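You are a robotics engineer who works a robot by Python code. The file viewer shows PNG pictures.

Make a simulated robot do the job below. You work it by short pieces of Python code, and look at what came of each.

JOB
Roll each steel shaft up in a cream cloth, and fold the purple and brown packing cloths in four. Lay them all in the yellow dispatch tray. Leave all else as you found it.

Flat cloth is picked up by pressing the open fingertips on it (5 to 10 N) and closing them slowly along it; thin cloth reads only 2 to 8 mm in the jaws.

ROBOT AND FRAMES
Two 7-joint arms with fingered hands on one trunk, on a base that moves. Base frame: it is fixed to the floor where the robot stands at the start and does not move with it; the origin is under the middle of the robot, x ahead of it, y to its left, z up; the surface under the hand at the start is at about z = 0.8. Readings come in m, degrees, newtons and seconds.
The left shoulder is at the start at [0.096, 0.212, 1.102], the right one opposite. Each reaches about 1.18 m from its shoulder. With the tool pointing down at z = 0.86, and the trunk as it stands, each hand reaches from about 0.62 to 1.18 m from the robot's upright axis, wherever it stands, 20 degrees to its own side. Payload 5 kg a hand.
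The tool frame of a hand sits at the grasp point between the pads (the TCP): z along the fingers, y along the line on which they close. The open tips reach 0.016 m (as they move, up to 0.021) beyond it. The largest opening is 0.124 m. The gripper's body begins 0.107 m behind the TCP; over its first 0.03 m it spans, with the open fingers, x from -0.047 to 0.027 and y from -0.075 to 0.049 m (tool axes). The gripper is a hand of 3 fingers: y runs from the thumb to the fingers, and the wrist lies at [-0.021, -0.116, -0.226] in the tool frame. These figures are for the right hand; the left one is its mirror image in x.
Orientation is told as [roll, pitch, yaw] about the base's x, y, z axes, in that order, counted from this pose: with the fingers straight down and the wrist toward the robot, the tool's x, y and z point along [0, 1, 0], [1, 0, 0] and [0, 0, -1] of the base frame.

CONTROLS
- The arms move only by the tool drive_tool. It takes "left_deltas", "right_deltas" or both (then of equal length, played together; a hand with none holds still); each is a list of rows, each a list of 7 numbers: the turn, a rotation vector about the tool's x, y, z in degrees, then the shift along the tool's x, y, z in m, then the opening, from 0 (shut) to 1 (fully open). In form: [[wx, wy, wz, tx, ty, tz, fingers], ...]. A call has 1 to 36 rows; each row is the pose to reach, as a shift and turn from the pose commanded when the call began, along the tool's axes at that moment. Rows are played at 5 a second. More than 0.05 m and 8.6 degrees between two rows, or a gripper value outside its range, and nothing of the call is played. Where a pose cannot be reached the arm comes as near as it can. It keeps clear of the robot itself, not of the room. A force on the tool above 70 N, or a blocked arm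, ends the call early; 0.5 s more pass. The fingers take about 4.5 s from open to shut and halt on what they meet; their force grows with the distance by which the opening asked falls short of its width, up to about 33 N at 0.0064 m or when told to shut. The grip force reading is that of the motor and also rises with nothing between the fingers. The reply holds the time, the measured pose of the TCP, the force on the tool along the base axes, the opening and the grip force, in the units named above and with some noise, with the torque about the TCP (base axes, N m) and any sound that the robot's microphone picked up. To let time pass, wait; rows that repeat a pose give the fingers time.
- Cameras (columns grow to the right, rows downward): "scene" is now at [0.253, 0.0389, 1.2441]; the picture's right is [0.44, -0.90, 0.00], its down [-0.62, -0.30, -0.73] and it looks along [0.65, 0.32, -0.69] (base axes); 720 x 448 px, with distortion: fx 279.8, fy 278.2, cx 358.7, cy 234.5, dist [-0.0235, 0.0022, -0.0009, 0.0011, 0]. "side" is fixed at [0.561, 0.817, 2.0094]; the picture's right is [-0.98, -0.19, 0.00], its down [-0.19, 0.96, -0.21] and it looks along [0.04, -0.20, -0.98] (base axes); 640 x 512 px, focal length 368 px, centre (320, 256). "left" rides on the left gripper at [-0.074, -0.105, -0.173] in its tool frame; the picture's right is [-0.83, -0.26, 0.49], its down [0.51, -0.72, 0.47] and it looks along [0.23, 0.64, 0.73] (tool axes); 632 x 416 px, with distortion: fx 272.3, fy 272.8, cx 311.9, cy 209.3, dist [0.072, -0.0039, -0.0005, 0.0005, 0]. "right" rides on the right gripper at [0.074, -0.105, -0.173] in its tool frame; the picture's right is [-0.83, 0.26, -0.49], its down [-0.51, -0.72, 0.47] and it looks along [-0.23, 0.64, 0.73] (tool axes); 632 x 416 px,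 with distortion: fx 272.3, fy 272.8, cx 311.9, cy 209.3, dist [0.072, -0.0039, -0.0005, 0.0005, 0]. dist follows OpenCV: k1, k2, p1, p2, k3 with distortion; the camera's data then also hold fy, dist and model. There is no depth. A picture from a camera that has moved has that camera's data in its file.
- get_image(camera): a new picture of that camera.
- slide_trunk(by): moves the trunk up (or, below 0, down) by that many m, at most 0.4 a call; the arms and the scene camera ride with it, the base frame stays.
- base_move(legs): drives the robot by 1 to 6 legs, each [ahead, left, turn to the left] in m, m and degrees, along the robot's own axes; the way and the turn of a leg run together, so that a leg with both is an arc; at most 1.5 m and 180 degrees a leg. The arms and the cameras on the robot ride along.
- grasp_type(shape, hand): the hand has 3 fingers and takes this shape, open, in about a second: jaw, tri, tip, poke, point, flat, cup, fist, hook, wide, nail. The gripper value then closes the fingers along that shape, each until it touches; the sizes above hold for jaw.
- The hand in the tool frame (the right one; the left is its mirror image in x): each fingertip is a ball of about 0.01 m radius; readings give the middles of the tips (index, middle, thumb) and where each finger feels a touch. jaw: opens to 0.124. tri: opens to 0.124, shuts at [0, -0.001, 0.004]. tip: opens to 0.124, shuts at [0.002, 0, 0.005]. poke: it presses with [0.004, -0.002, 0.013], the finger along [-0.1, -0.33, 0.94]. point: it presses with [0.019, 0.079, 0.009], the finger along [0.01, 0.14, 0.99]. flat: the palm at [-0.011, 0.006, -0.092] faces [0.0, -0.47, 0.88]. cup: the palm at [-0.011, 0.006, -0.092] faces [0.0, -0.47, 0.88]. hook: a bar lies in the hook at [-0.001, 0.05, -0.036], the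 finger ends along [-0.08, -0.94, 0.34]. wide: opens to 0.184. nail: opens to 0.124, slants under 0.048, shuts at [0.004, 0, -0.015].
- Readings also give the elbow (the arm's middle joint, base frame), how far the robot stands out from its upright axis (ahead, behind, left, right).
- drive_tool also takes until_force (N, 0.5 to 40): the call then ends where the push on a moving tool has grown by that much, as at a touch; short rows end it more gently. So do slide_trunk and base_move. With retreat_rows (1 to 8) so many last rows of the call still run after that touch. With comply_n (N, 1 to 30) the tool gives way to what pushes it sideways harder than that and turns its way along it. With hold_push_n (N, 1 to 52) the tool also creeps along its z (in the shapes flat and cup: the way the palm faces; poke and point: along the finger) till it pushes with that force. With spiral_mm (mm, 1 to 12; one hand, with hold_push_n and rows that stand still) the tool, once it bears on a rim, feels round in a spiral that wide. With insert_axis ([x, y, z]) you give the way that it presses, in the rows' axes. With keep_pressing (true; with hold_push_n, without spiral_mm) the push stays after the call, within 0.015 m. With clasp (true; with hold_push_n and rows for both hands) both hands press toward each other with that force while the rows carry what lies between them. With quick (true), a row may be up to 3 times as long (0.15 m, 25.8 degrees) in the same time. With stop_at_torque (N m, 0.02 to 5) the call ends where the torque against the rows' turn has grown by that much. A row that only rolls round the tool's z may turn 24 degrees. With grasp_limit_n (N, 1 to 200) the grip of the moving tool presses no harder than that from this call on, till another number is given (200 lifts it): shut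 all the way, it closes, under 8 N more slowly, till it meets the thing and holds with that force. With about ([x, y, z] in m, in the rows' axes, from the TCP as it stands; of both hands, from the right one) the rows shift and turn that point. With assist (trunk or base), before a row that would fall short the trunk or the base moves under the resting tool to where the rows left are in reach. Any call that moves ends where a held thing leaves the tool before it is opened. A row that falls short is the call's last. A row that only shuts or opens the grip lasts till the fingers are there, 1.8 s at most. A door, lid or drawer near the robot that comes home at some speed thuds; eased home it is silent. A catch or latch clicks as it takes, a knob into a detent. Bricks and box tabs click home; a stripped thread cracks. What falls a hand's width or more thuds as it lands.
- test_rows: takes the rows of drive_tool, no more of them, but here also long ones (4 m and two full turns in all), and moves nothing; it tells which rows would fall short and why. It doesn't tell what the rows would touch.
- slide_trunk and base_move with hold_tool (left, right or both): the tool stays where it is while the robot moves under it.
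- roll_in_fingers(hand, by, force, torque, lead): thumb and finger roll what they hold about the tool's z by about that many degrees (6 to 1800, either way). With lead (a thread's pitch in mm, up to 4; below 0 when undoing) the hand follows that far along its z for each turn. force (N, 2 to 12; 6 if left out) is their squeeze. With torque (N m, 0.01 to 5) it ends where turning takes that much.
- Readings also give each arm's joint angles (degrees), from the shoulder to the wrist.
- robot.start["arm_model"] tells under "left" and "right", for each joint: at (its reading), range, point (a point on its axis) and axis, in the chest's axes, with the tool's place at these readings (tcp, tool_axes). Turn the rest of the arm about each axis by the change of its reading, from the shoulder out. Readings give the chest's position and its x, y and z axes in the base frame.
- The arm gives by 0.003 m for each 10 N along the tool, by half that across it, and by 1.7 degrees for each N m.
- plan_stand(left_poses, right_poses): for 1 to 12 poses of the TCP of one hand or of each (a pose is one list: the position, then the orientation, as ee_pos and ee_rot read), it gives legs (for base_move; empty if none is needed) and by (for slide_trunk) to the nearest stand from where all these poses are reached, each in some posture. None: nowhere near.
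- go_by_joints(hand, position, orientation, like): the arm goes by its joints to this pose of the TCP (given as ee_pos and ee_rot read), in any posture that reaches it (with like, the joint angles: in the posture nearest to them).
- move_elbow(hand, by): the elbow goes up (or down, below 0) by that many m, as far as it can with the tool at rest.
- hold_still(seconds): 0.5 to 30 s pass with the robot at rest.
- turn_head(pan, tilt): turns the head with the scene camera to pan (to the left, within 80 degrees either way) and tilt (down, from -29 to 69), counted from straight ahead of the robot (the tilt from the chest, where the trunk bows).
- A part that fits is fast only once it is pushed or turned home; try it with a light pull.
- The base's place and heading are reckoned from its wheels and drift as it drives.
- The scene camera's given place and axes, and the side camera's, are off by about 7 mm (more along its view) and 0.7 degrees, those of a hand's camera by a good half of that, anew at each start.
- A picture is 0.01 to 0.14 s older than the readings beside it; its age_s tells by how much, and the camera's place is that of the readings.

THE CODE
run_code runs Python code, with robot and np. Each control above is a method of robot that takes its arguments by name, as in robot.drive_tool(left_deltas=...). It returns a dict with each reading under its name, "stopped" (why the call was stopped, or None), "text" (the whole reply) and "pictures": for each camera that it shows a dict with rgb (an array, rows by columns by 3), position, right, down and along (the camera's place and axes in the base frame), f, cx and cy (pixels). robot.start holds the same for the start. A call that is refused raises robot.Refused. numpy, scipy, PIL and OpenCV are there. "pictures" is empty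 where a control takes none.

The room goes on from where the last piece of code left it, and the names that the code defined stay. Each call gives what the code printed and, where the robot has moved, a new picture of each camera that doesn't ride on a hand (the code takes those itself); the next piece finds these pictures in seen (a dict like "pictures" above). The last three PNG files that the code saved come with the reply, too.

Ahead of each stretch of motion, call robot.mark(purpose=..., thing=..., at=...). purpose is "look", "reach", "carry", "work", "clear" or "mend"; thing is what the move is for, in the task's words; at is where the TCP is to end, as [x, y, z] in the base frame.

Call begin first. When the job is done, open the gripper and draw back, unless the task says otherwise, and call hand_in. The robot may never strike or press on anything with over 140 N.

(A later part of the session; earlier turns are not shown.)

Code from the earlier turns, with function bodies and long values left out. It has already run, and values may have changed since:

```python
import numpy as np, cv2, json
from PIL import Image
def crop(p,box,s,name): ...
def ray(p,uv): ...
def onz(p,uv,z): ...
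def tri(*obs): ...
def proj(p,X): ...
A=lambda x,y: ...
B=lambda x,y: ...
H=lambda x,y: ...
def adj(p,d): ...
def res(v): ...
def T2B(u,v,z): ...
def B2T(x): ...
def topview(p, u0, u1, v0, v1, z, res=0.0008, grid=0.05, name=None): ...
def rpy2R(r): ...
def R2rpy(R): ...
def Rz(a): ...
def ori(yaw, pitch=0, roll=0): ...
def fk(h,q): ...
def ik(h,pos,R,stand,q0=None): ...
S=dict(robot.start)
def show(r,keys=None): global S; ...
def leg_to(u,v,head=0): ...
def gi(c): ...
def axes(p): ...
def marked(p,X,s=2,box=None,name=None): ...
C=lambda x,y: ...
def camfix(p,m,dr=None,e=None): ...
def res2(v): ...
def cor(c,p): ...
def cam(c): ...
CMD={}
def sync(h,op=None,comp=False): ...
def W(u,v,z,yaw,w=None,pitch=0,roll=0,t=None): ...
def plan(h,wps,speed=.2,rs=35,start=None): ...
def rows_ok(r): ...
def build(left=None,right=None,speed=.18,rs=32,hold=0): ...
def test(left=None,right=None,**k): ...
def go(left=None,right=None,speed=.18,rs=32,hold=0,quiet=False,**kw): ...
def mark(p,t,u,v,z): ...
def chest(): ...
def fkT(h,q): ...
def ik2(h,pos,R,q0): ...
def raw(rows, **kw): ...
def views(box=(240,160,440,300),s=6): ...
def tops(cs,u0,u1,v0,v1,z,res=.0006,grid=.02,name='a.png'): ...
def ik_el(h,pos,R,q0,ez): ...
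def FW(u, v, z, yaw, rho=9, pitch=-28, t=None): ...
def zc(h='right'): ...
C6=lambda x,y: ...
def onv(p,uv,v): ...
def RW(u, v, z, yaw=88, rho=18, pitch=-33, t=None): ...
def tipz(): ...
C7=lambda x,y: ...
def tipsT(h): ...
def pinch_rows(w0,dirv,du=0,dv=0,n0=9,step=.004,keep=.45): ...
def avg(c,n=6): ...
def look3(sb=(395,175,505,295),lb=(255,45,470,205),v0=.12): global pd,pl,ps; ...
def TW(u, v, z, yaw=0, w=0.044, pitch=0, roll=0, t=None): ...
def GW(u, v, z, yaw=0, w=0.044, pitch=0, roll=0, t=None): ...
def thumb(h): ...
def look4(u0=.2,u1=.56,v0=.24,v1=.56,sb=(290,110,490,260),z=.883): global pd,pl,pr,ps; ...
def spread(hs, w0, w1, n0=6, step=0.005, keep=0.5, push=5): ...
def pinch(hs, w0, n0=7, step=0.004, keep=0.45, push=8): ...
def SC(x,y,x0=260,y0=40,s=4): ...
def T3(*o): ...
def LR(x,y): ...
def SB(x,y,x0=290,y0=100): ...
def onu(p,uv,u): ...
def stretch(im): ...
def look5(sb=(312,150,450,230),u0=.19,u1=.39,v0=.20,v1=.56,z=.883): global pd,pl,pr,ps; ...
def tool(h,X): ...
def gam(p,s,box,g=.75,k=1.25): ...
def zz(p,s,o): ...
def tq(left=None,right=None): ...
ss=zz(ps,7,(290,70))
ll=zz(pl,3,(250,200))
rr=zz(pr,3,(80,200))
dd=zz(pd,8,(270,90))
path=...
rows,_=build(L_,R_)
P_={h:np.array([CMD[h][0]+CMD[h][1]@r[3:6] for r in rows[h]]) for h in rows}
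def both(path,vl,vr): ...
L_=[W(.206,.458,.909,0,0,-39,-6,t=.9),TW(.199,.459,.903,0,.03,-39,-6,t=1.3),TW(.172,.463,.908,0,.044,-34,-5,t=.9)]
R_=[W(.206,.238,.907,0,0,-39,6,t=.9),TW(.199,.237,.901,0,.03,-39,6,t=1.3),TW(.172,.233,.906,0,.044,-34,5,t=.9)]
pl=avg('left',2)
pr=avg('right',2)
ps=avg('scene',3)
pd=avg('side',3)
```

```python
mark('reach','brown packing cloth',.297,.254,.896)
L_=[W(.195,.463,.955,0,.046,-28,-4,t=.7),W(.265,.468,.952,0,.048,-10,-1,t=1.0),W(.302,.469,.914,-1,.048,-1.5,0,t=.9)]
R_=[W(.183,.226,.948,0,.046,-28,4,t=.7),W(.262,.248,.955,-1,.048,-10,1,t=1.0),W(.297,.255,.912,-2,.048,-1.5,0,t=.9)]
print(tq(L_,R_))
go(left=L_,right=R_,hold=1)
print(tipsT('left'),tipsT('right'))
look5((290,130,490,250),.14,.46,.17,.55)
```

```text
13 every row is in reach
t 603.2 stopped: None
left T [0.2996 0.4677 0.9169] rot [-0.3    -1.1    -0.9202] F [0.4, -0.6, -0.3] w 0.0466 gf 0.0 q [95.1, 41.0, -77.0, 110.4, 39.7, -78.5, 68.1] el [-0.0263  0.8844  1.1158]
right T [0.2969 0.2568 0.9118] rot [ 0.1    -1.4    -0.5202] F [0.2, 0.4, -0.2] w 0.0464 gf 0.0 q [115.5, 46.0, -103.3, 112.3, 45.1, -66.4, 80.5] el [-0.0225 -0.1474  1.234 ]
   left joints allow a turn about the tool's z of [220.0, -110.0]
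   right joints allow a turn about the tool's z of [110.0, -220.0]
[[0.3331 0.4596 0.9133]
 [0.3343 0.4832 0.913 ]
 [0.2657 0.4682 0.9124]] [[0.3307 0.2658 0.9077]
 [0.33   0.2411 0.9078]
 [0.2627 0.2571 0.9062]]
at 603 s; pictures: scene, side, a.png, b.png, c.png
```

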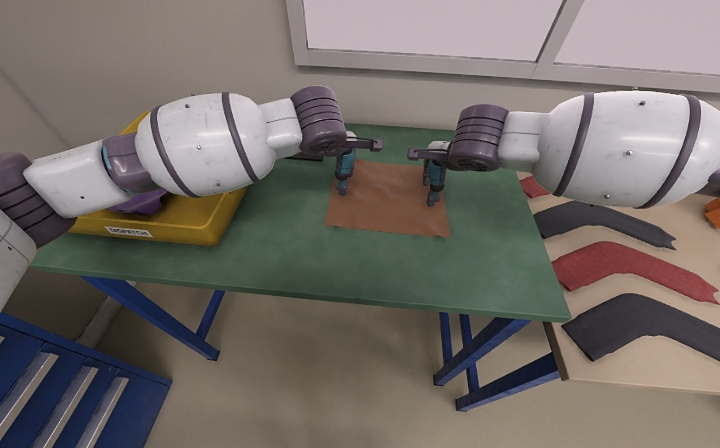

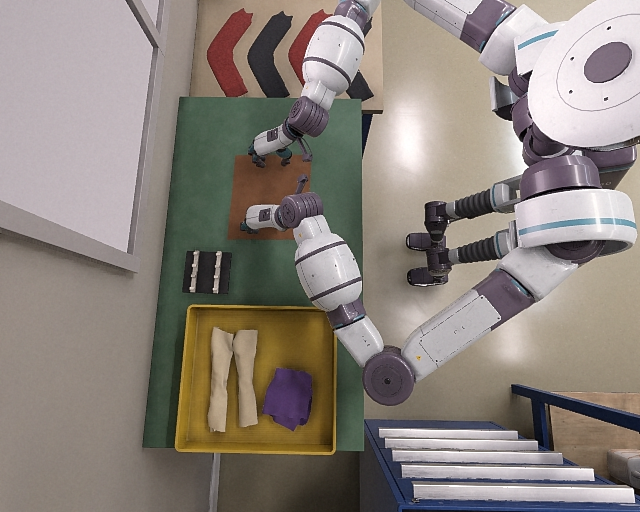

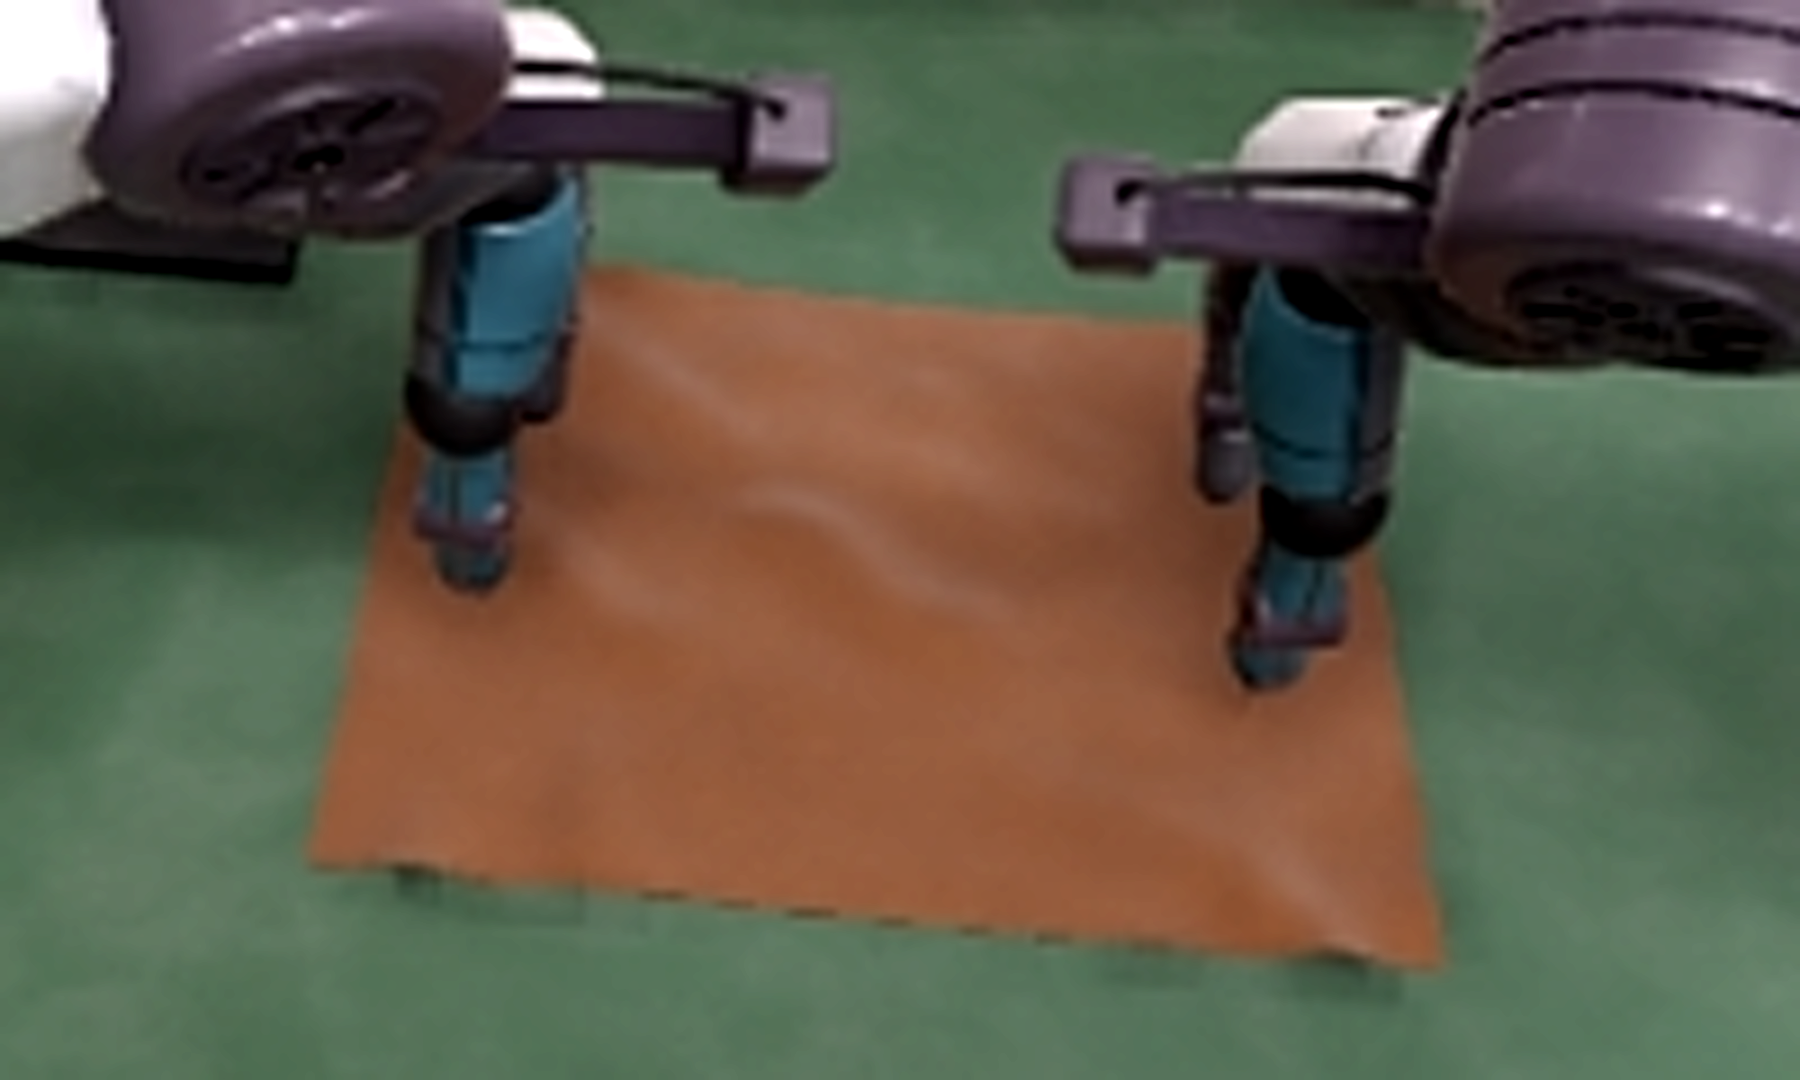

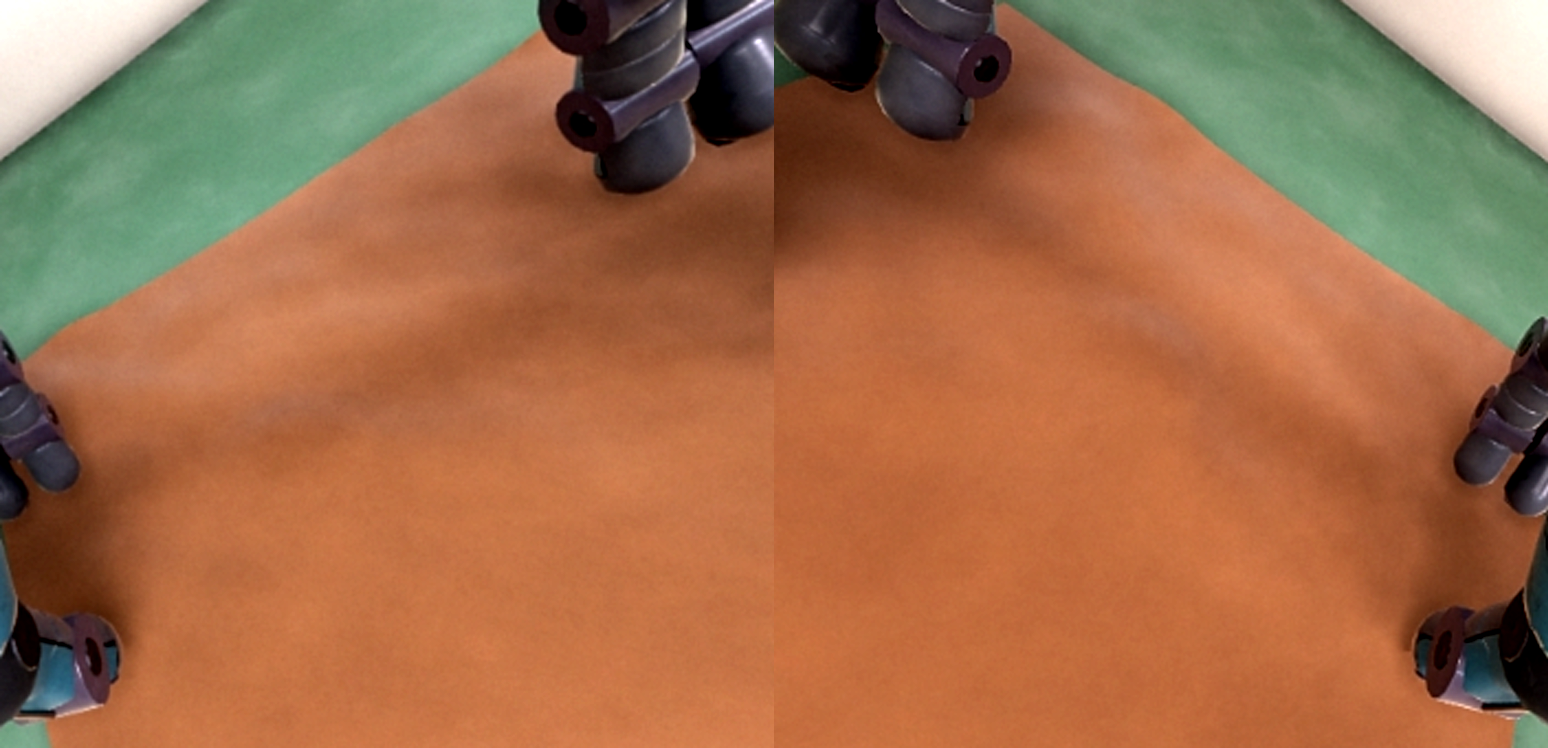

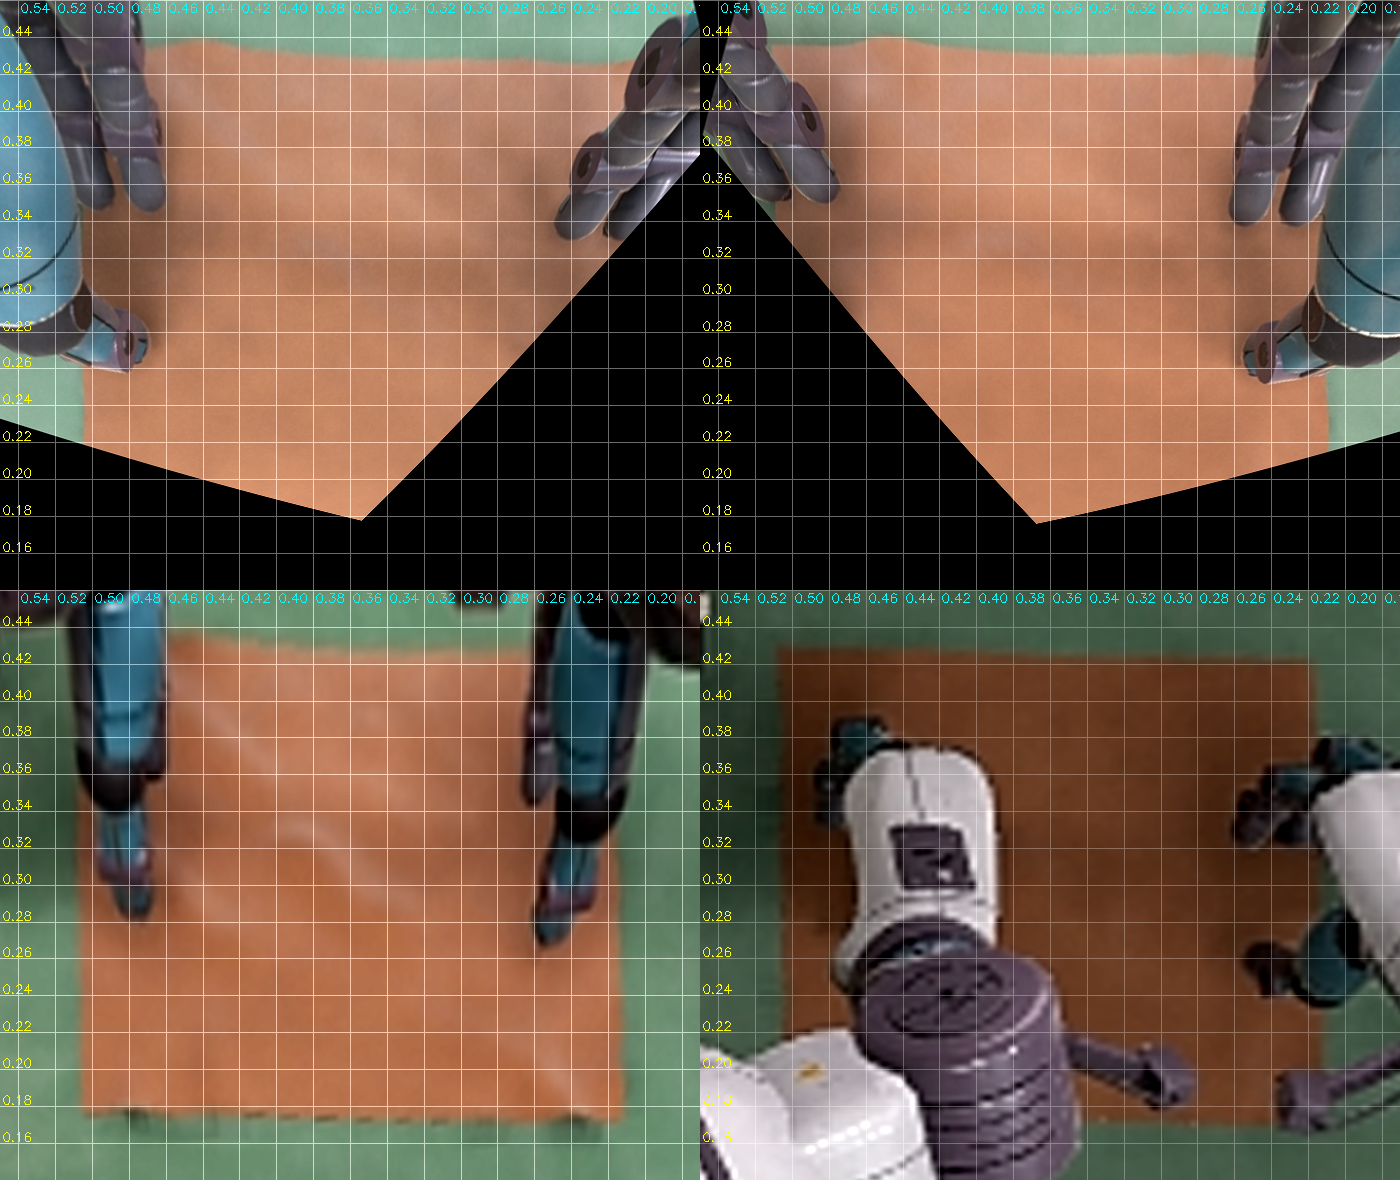

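```python
go(left=[W(.306,.470,.896,-1,.043,-1.5,t=.7)],right=[W(.300,.254,.8965,-2,.043,-1.5,t=.7)],quiet=True)
r=pinch(['left','right'],.043,n0=5,keep=0,push=8)
print(tipsT('left'),tipsT('right'))
look5((290,130,490,250),.14,.46,.17,.55)
```

```text
t 606.7 stopped: stopped in row 7 (right hand): the held thing left the tool; the commanded pose is now the measured one
left T [0.3046 0.4682 0.8954] rot [-0.3    -1.2    -0.9202] F [0.9, -0.5, 1.7] w 0.0198 gf 13.0 q [93.4, 40.6, -77.3, 109.0, 37.9, -77.0, 68.0] el [-0.0278  0.8817  1.105 ]
right T [0.3006 0.2568 0.897 ] rot [ 0.2    -1.4    -0.5202] F [1.6, 0.7, 7.9] w 0.0328 gf 0.0 q [113.9, 45.7, -103.1, 111.2, 43.9, -65.6, 80.5] el [-0.0212 -0.1447  1.225 ]
   left_mean force [0.26, -0.71, 5.78]
   right_mean force [-0.9, 0.56, 5.69]
   right_touch [None, None, [0.0049, -0.0324, 0.016]]
   left joints allow a turn about the tool's z of [220.0, -110.0]
   right joints allow a turn about the tool's z of [110.0, -220.0]
   stopped in row 7 (right hand) the held thing left the tool; the commanded pose is now the measured one
[[0.3159 0.4599 0.8936]
 [0.3219 0.4836 0.8932]
 [0.2953 0.4676 0.8954]] [[0.3283 0.2643 0.8927]
 [0.3282 0.2405 0.8926]
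 [0.2726 0.2565 0.8925]]
at 607 s; pictures: scene, side, a.png, b.png, c.png
```

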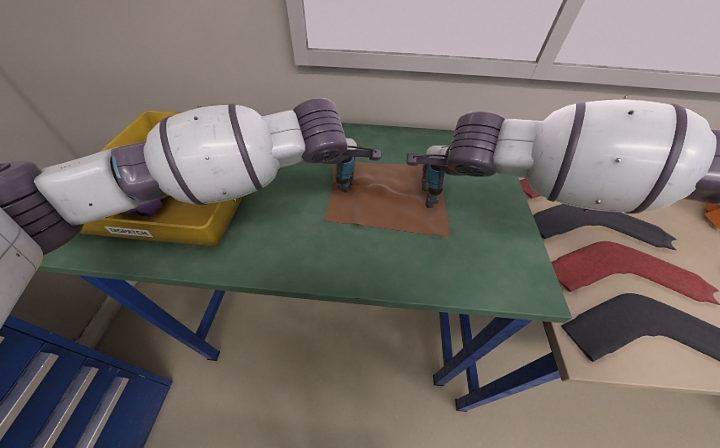

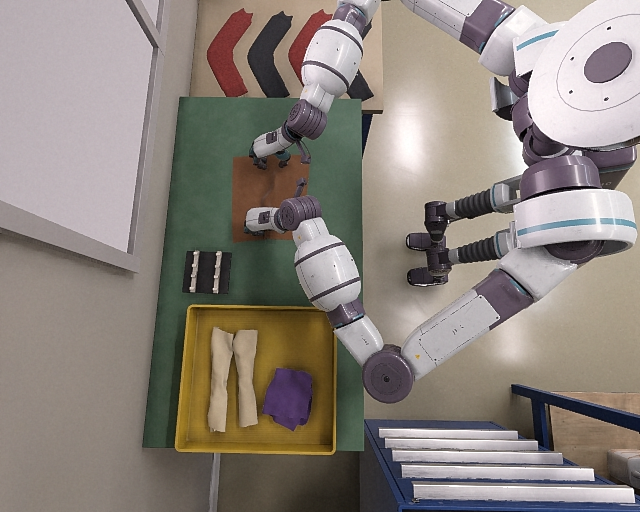

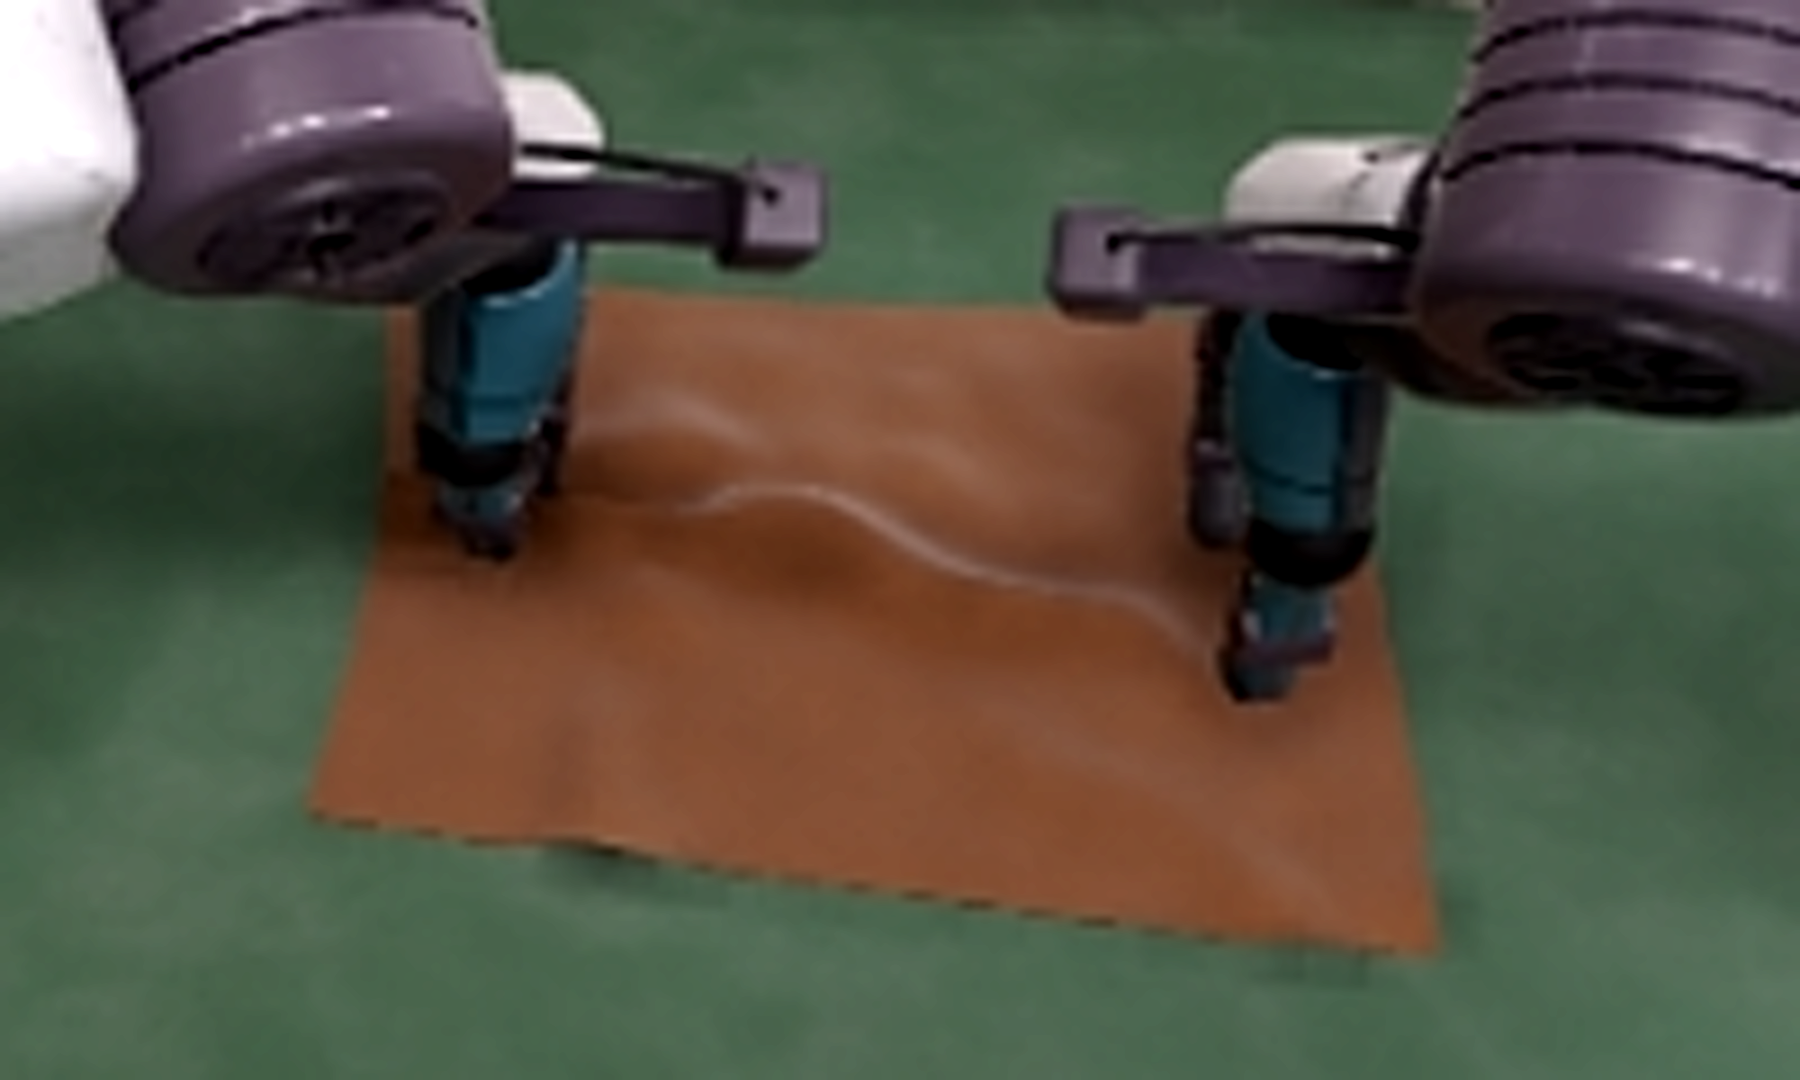

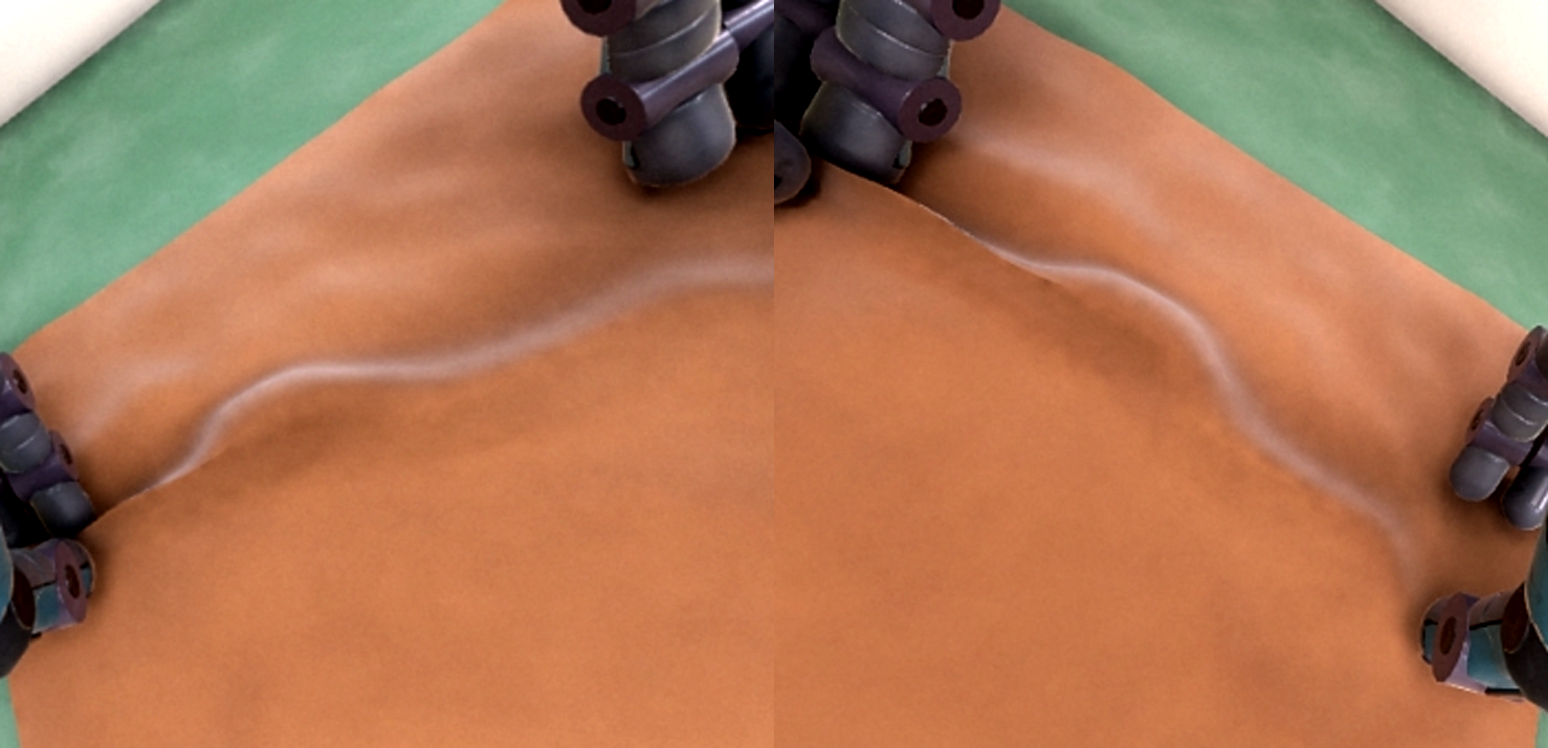

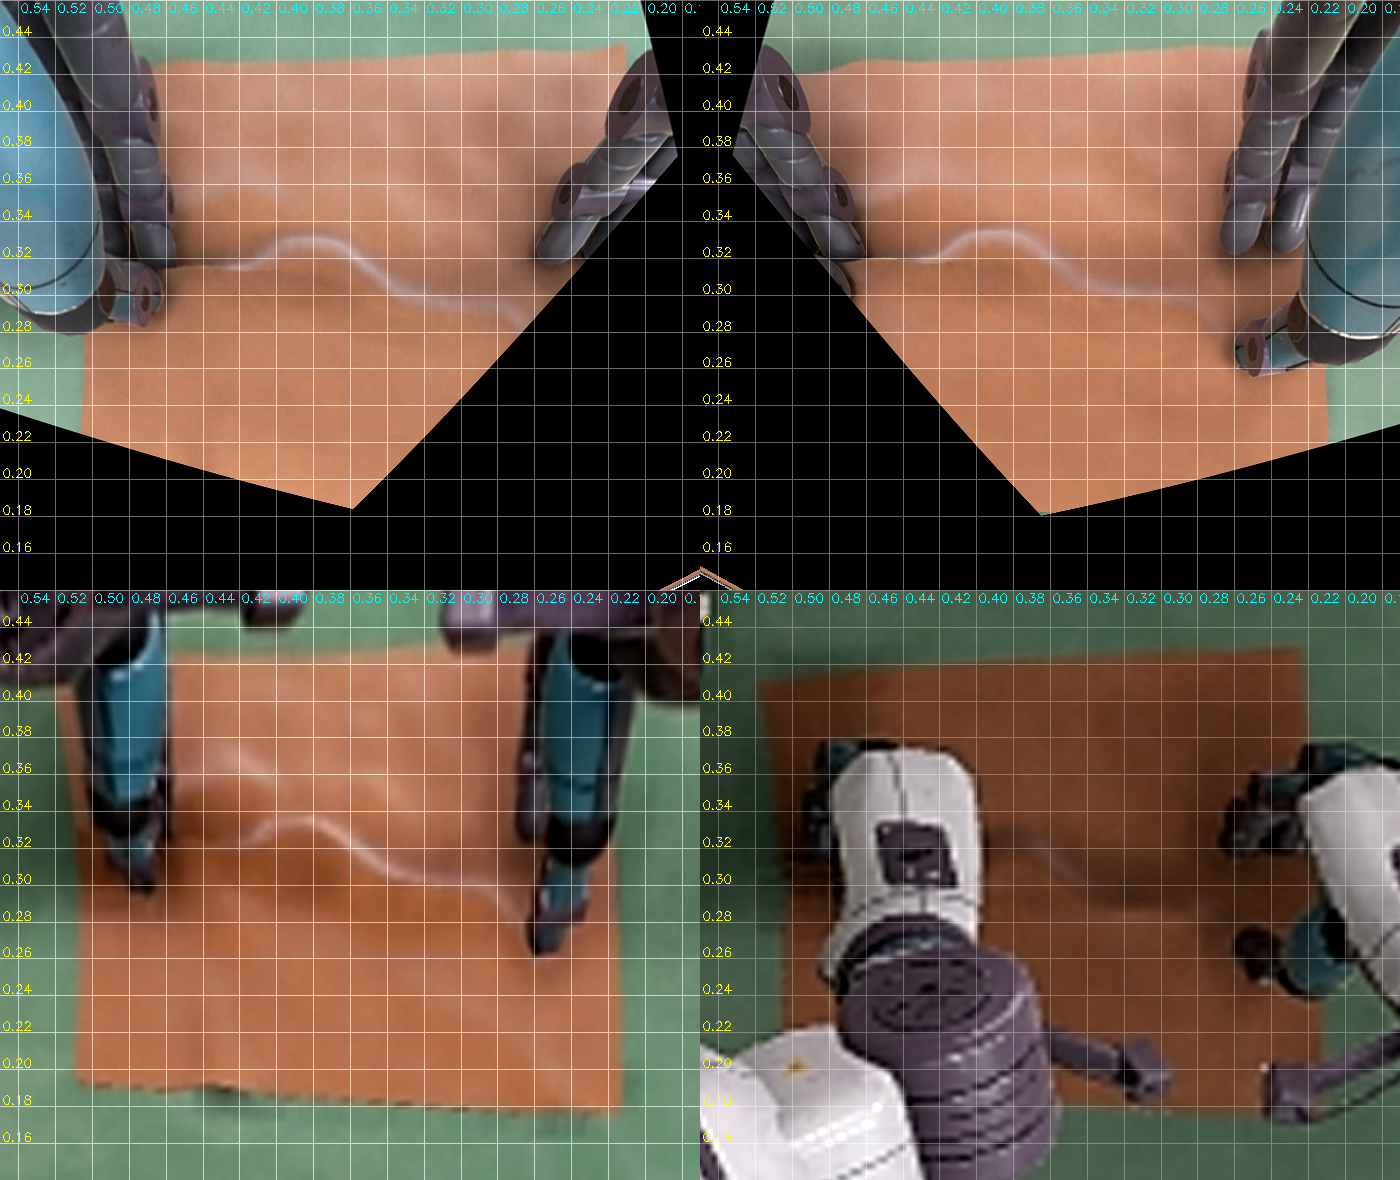

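```python
import inspect
print(CMD)
print(tipsT('left'),tipsT('right'))
```

```text
{'left': [array([0.7899, 0.5185, 0.8949]), array([[-0.1585,  0.987 ,  0.0258],
       [ 0.9874,  0.1585,  0.0041],
       [ 0.    ,  0.0262, -0.9997]]), 0.15967741935483873], 'right': [array([0.8231, 0.3096, 0.8946]), array([[-0.1413,  0.9896,  0.0259],
       [ 0.99  ,  0.1412,  0.0037],
       [ 0.    ,  0.0262, -0.9997]]), 0.2645161290322581]}
[[0.3159 0.4599 0.8936]
 [0.3219 0.4836 0.8932]
 [0.2953 0.4676 0.8954]] [[0.3283 0.2643 0.8927]
 [0.3282 0.2405 0.8926]
 [0.2726 0.2565 0.8925]]
at 607 s; pictures: none, as the robot has not moved
```

```python
look5(sb=(280,130,520,280),u0=.15,u1=.46,v0=.18,v1=.56)
print({k:S[k] for k in S if 'grip_width' in k or 'force' in k})
```

```text
{'left_ft_force': [0.9, -0.5, 1.7], 'left_grip_width': 0.0198, 'left_grip_force': 13.0, 'right_ft_force': [1.6, 0.7, 7.9], 'right_grip_width': 0.0328, 'right_grip_force': 0.0, 'left_mean force': [0.26, -0.71, 5.78], 'right_mean force': [-0.9, 0.56, 5.69]}
at 607 s; pictures: b.png, c.png
```

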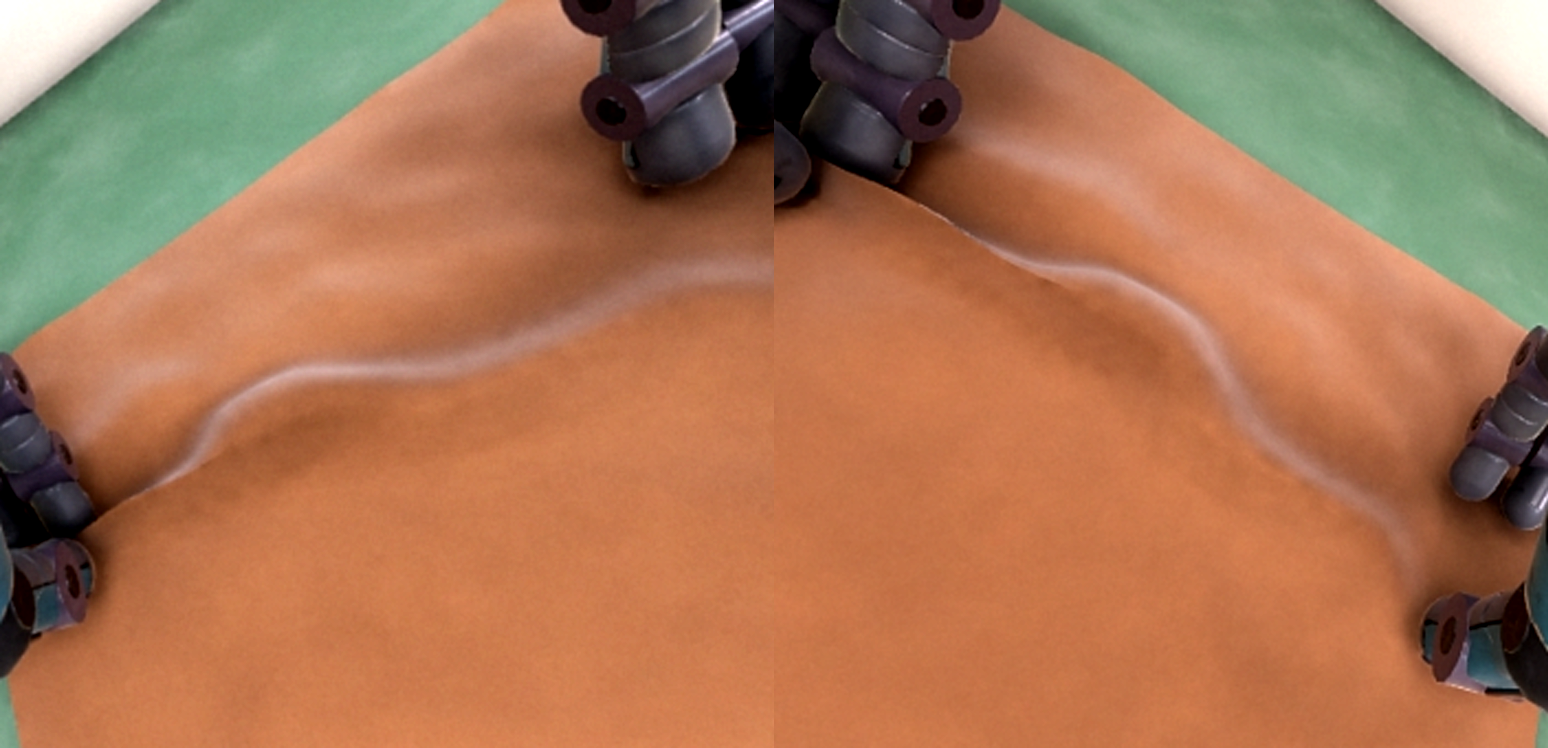

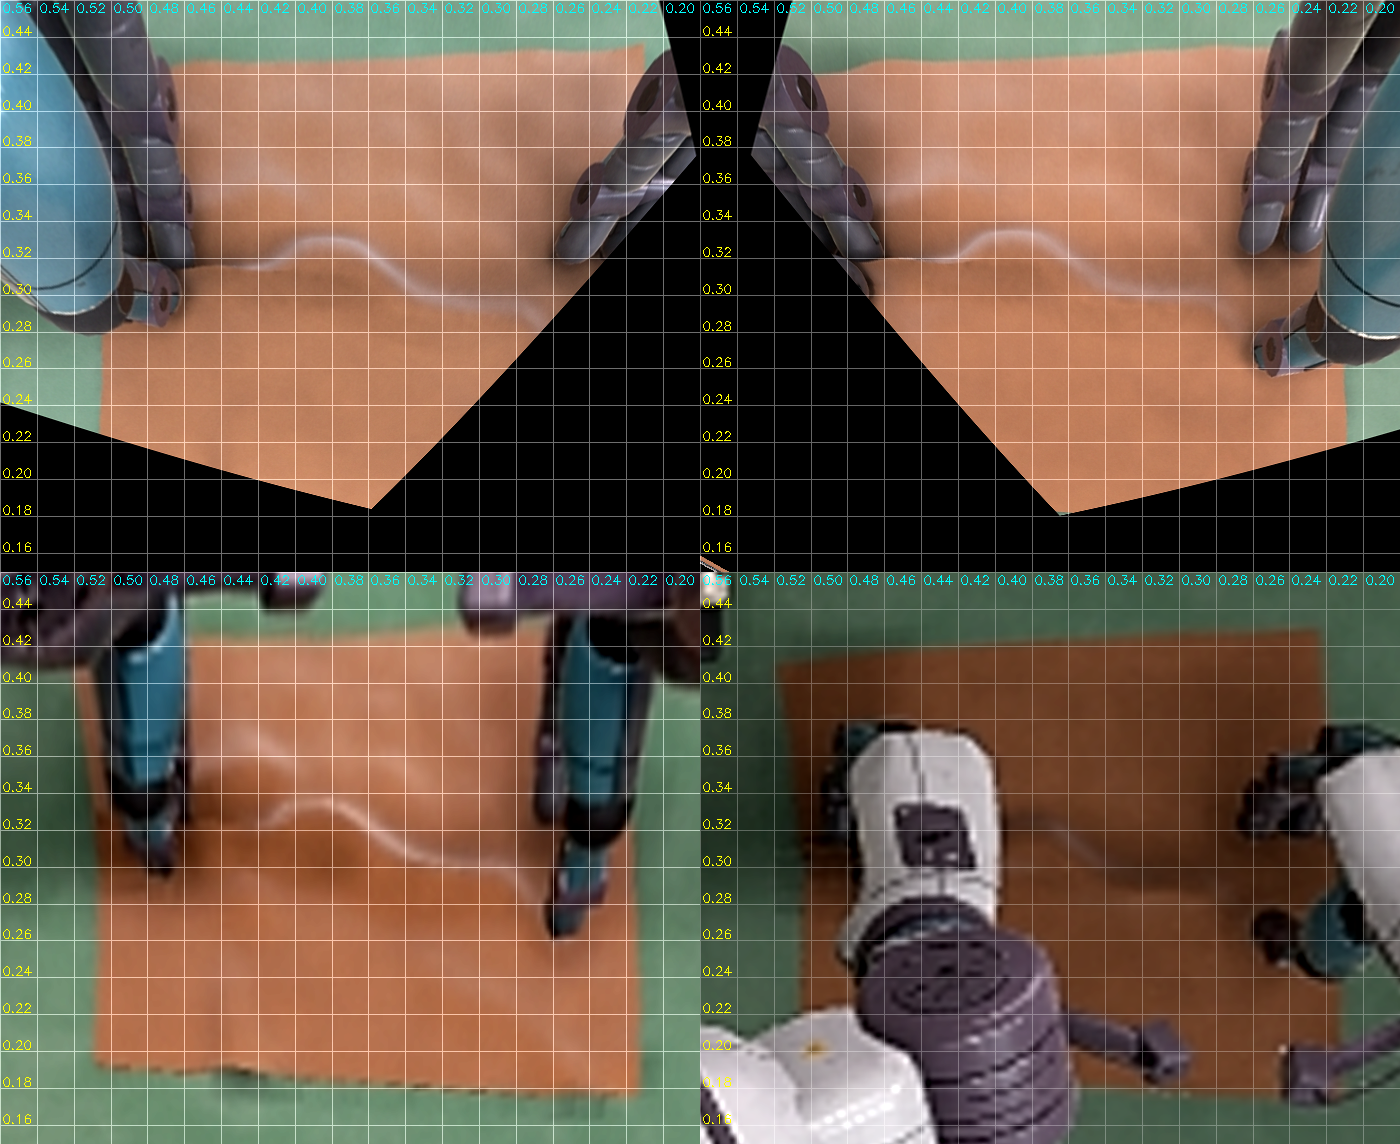

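```python
def pinch2(w0s,n0=4,step=.004,push=8):
    a={};L={}
    for h,w0 in w0s.items():
        ws=[w0]*(n0 if w0>.025 else 0);w=w0
        while w>1e-6:
            w=max(0,w-(step if w>.013 else .006));ws.append(w)
        L[h]=ws
    n=max(len(x) for x in L.values())+3
    for h,ws in L.items():
        ws=ws+[0]*(n-len(ws));a[h+'_deltas']=[[0.]*6+[float(w/.124)] for w in ws]
    r=robot.drive_tool(**a,hold_push_n=push);show(r)
    for h in w0s:
        R1=CMD[h][1];sync(h,0. if r['stopped'] is None else S[h+'_grip_width']/.124,comp=True);CMD[h][1]=R1
    return r
mark('reach','brown packing cloth',.301,.257,.896)
r=pinch2({'left':0.,'right':.033},n0=3)
print(tipsT('left'),tipsT('right'))
look5(sb=(280,130,520,280),u0=.15,u1=.46,v0=.18,v1=.56)
```

```text
t 612.4 stopped: None
left T [0.3042 0.4675 0.897 ] rot [-0.6    -1.4    -1.0202] F [0.0, -0.8, 6.8] w 0.0 gf 33.0 q [93.2, 40.5, -77.0, 109.1, 37.9, -76.9, 67.9] el [-0.0281  0.8806  1.1042]
right T [0.3    0.2574 0.8948] rot [ 0.2    -1.8    -0.5202] F [-0.3, 1.3, 8.0] w 0.0041 gf 32.7 q [113.3, 45.8, -102.9, 111.3, 43.0, -65.5, 80.8] el [-0.0223 -0.1452  1.221 ]
   left_mean force [0.16, -0.77, 8.16]
   right_mean force [0.17, 0.27, 7.71]
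   right_touch [[0.0077, 0.0126, 0.0147], None, None]
   left joints allow a turn about the tool's z of [220.0, -110.0]
   right joints allow a turn about the tool's z of [110.0, -220.0]
[[0.3095 0.4605 0.8931]
 [0.3116 0.4842 0.8938]
 [0.2987 0.47   0.8946]] [[0.3122 0.2609 0.8913]
 [0.3043 0.2416 0.894 ]
 [0.2933 0.2562 0.8937]]
at 612 s; pictures: scene, side, b.png, c.png
```

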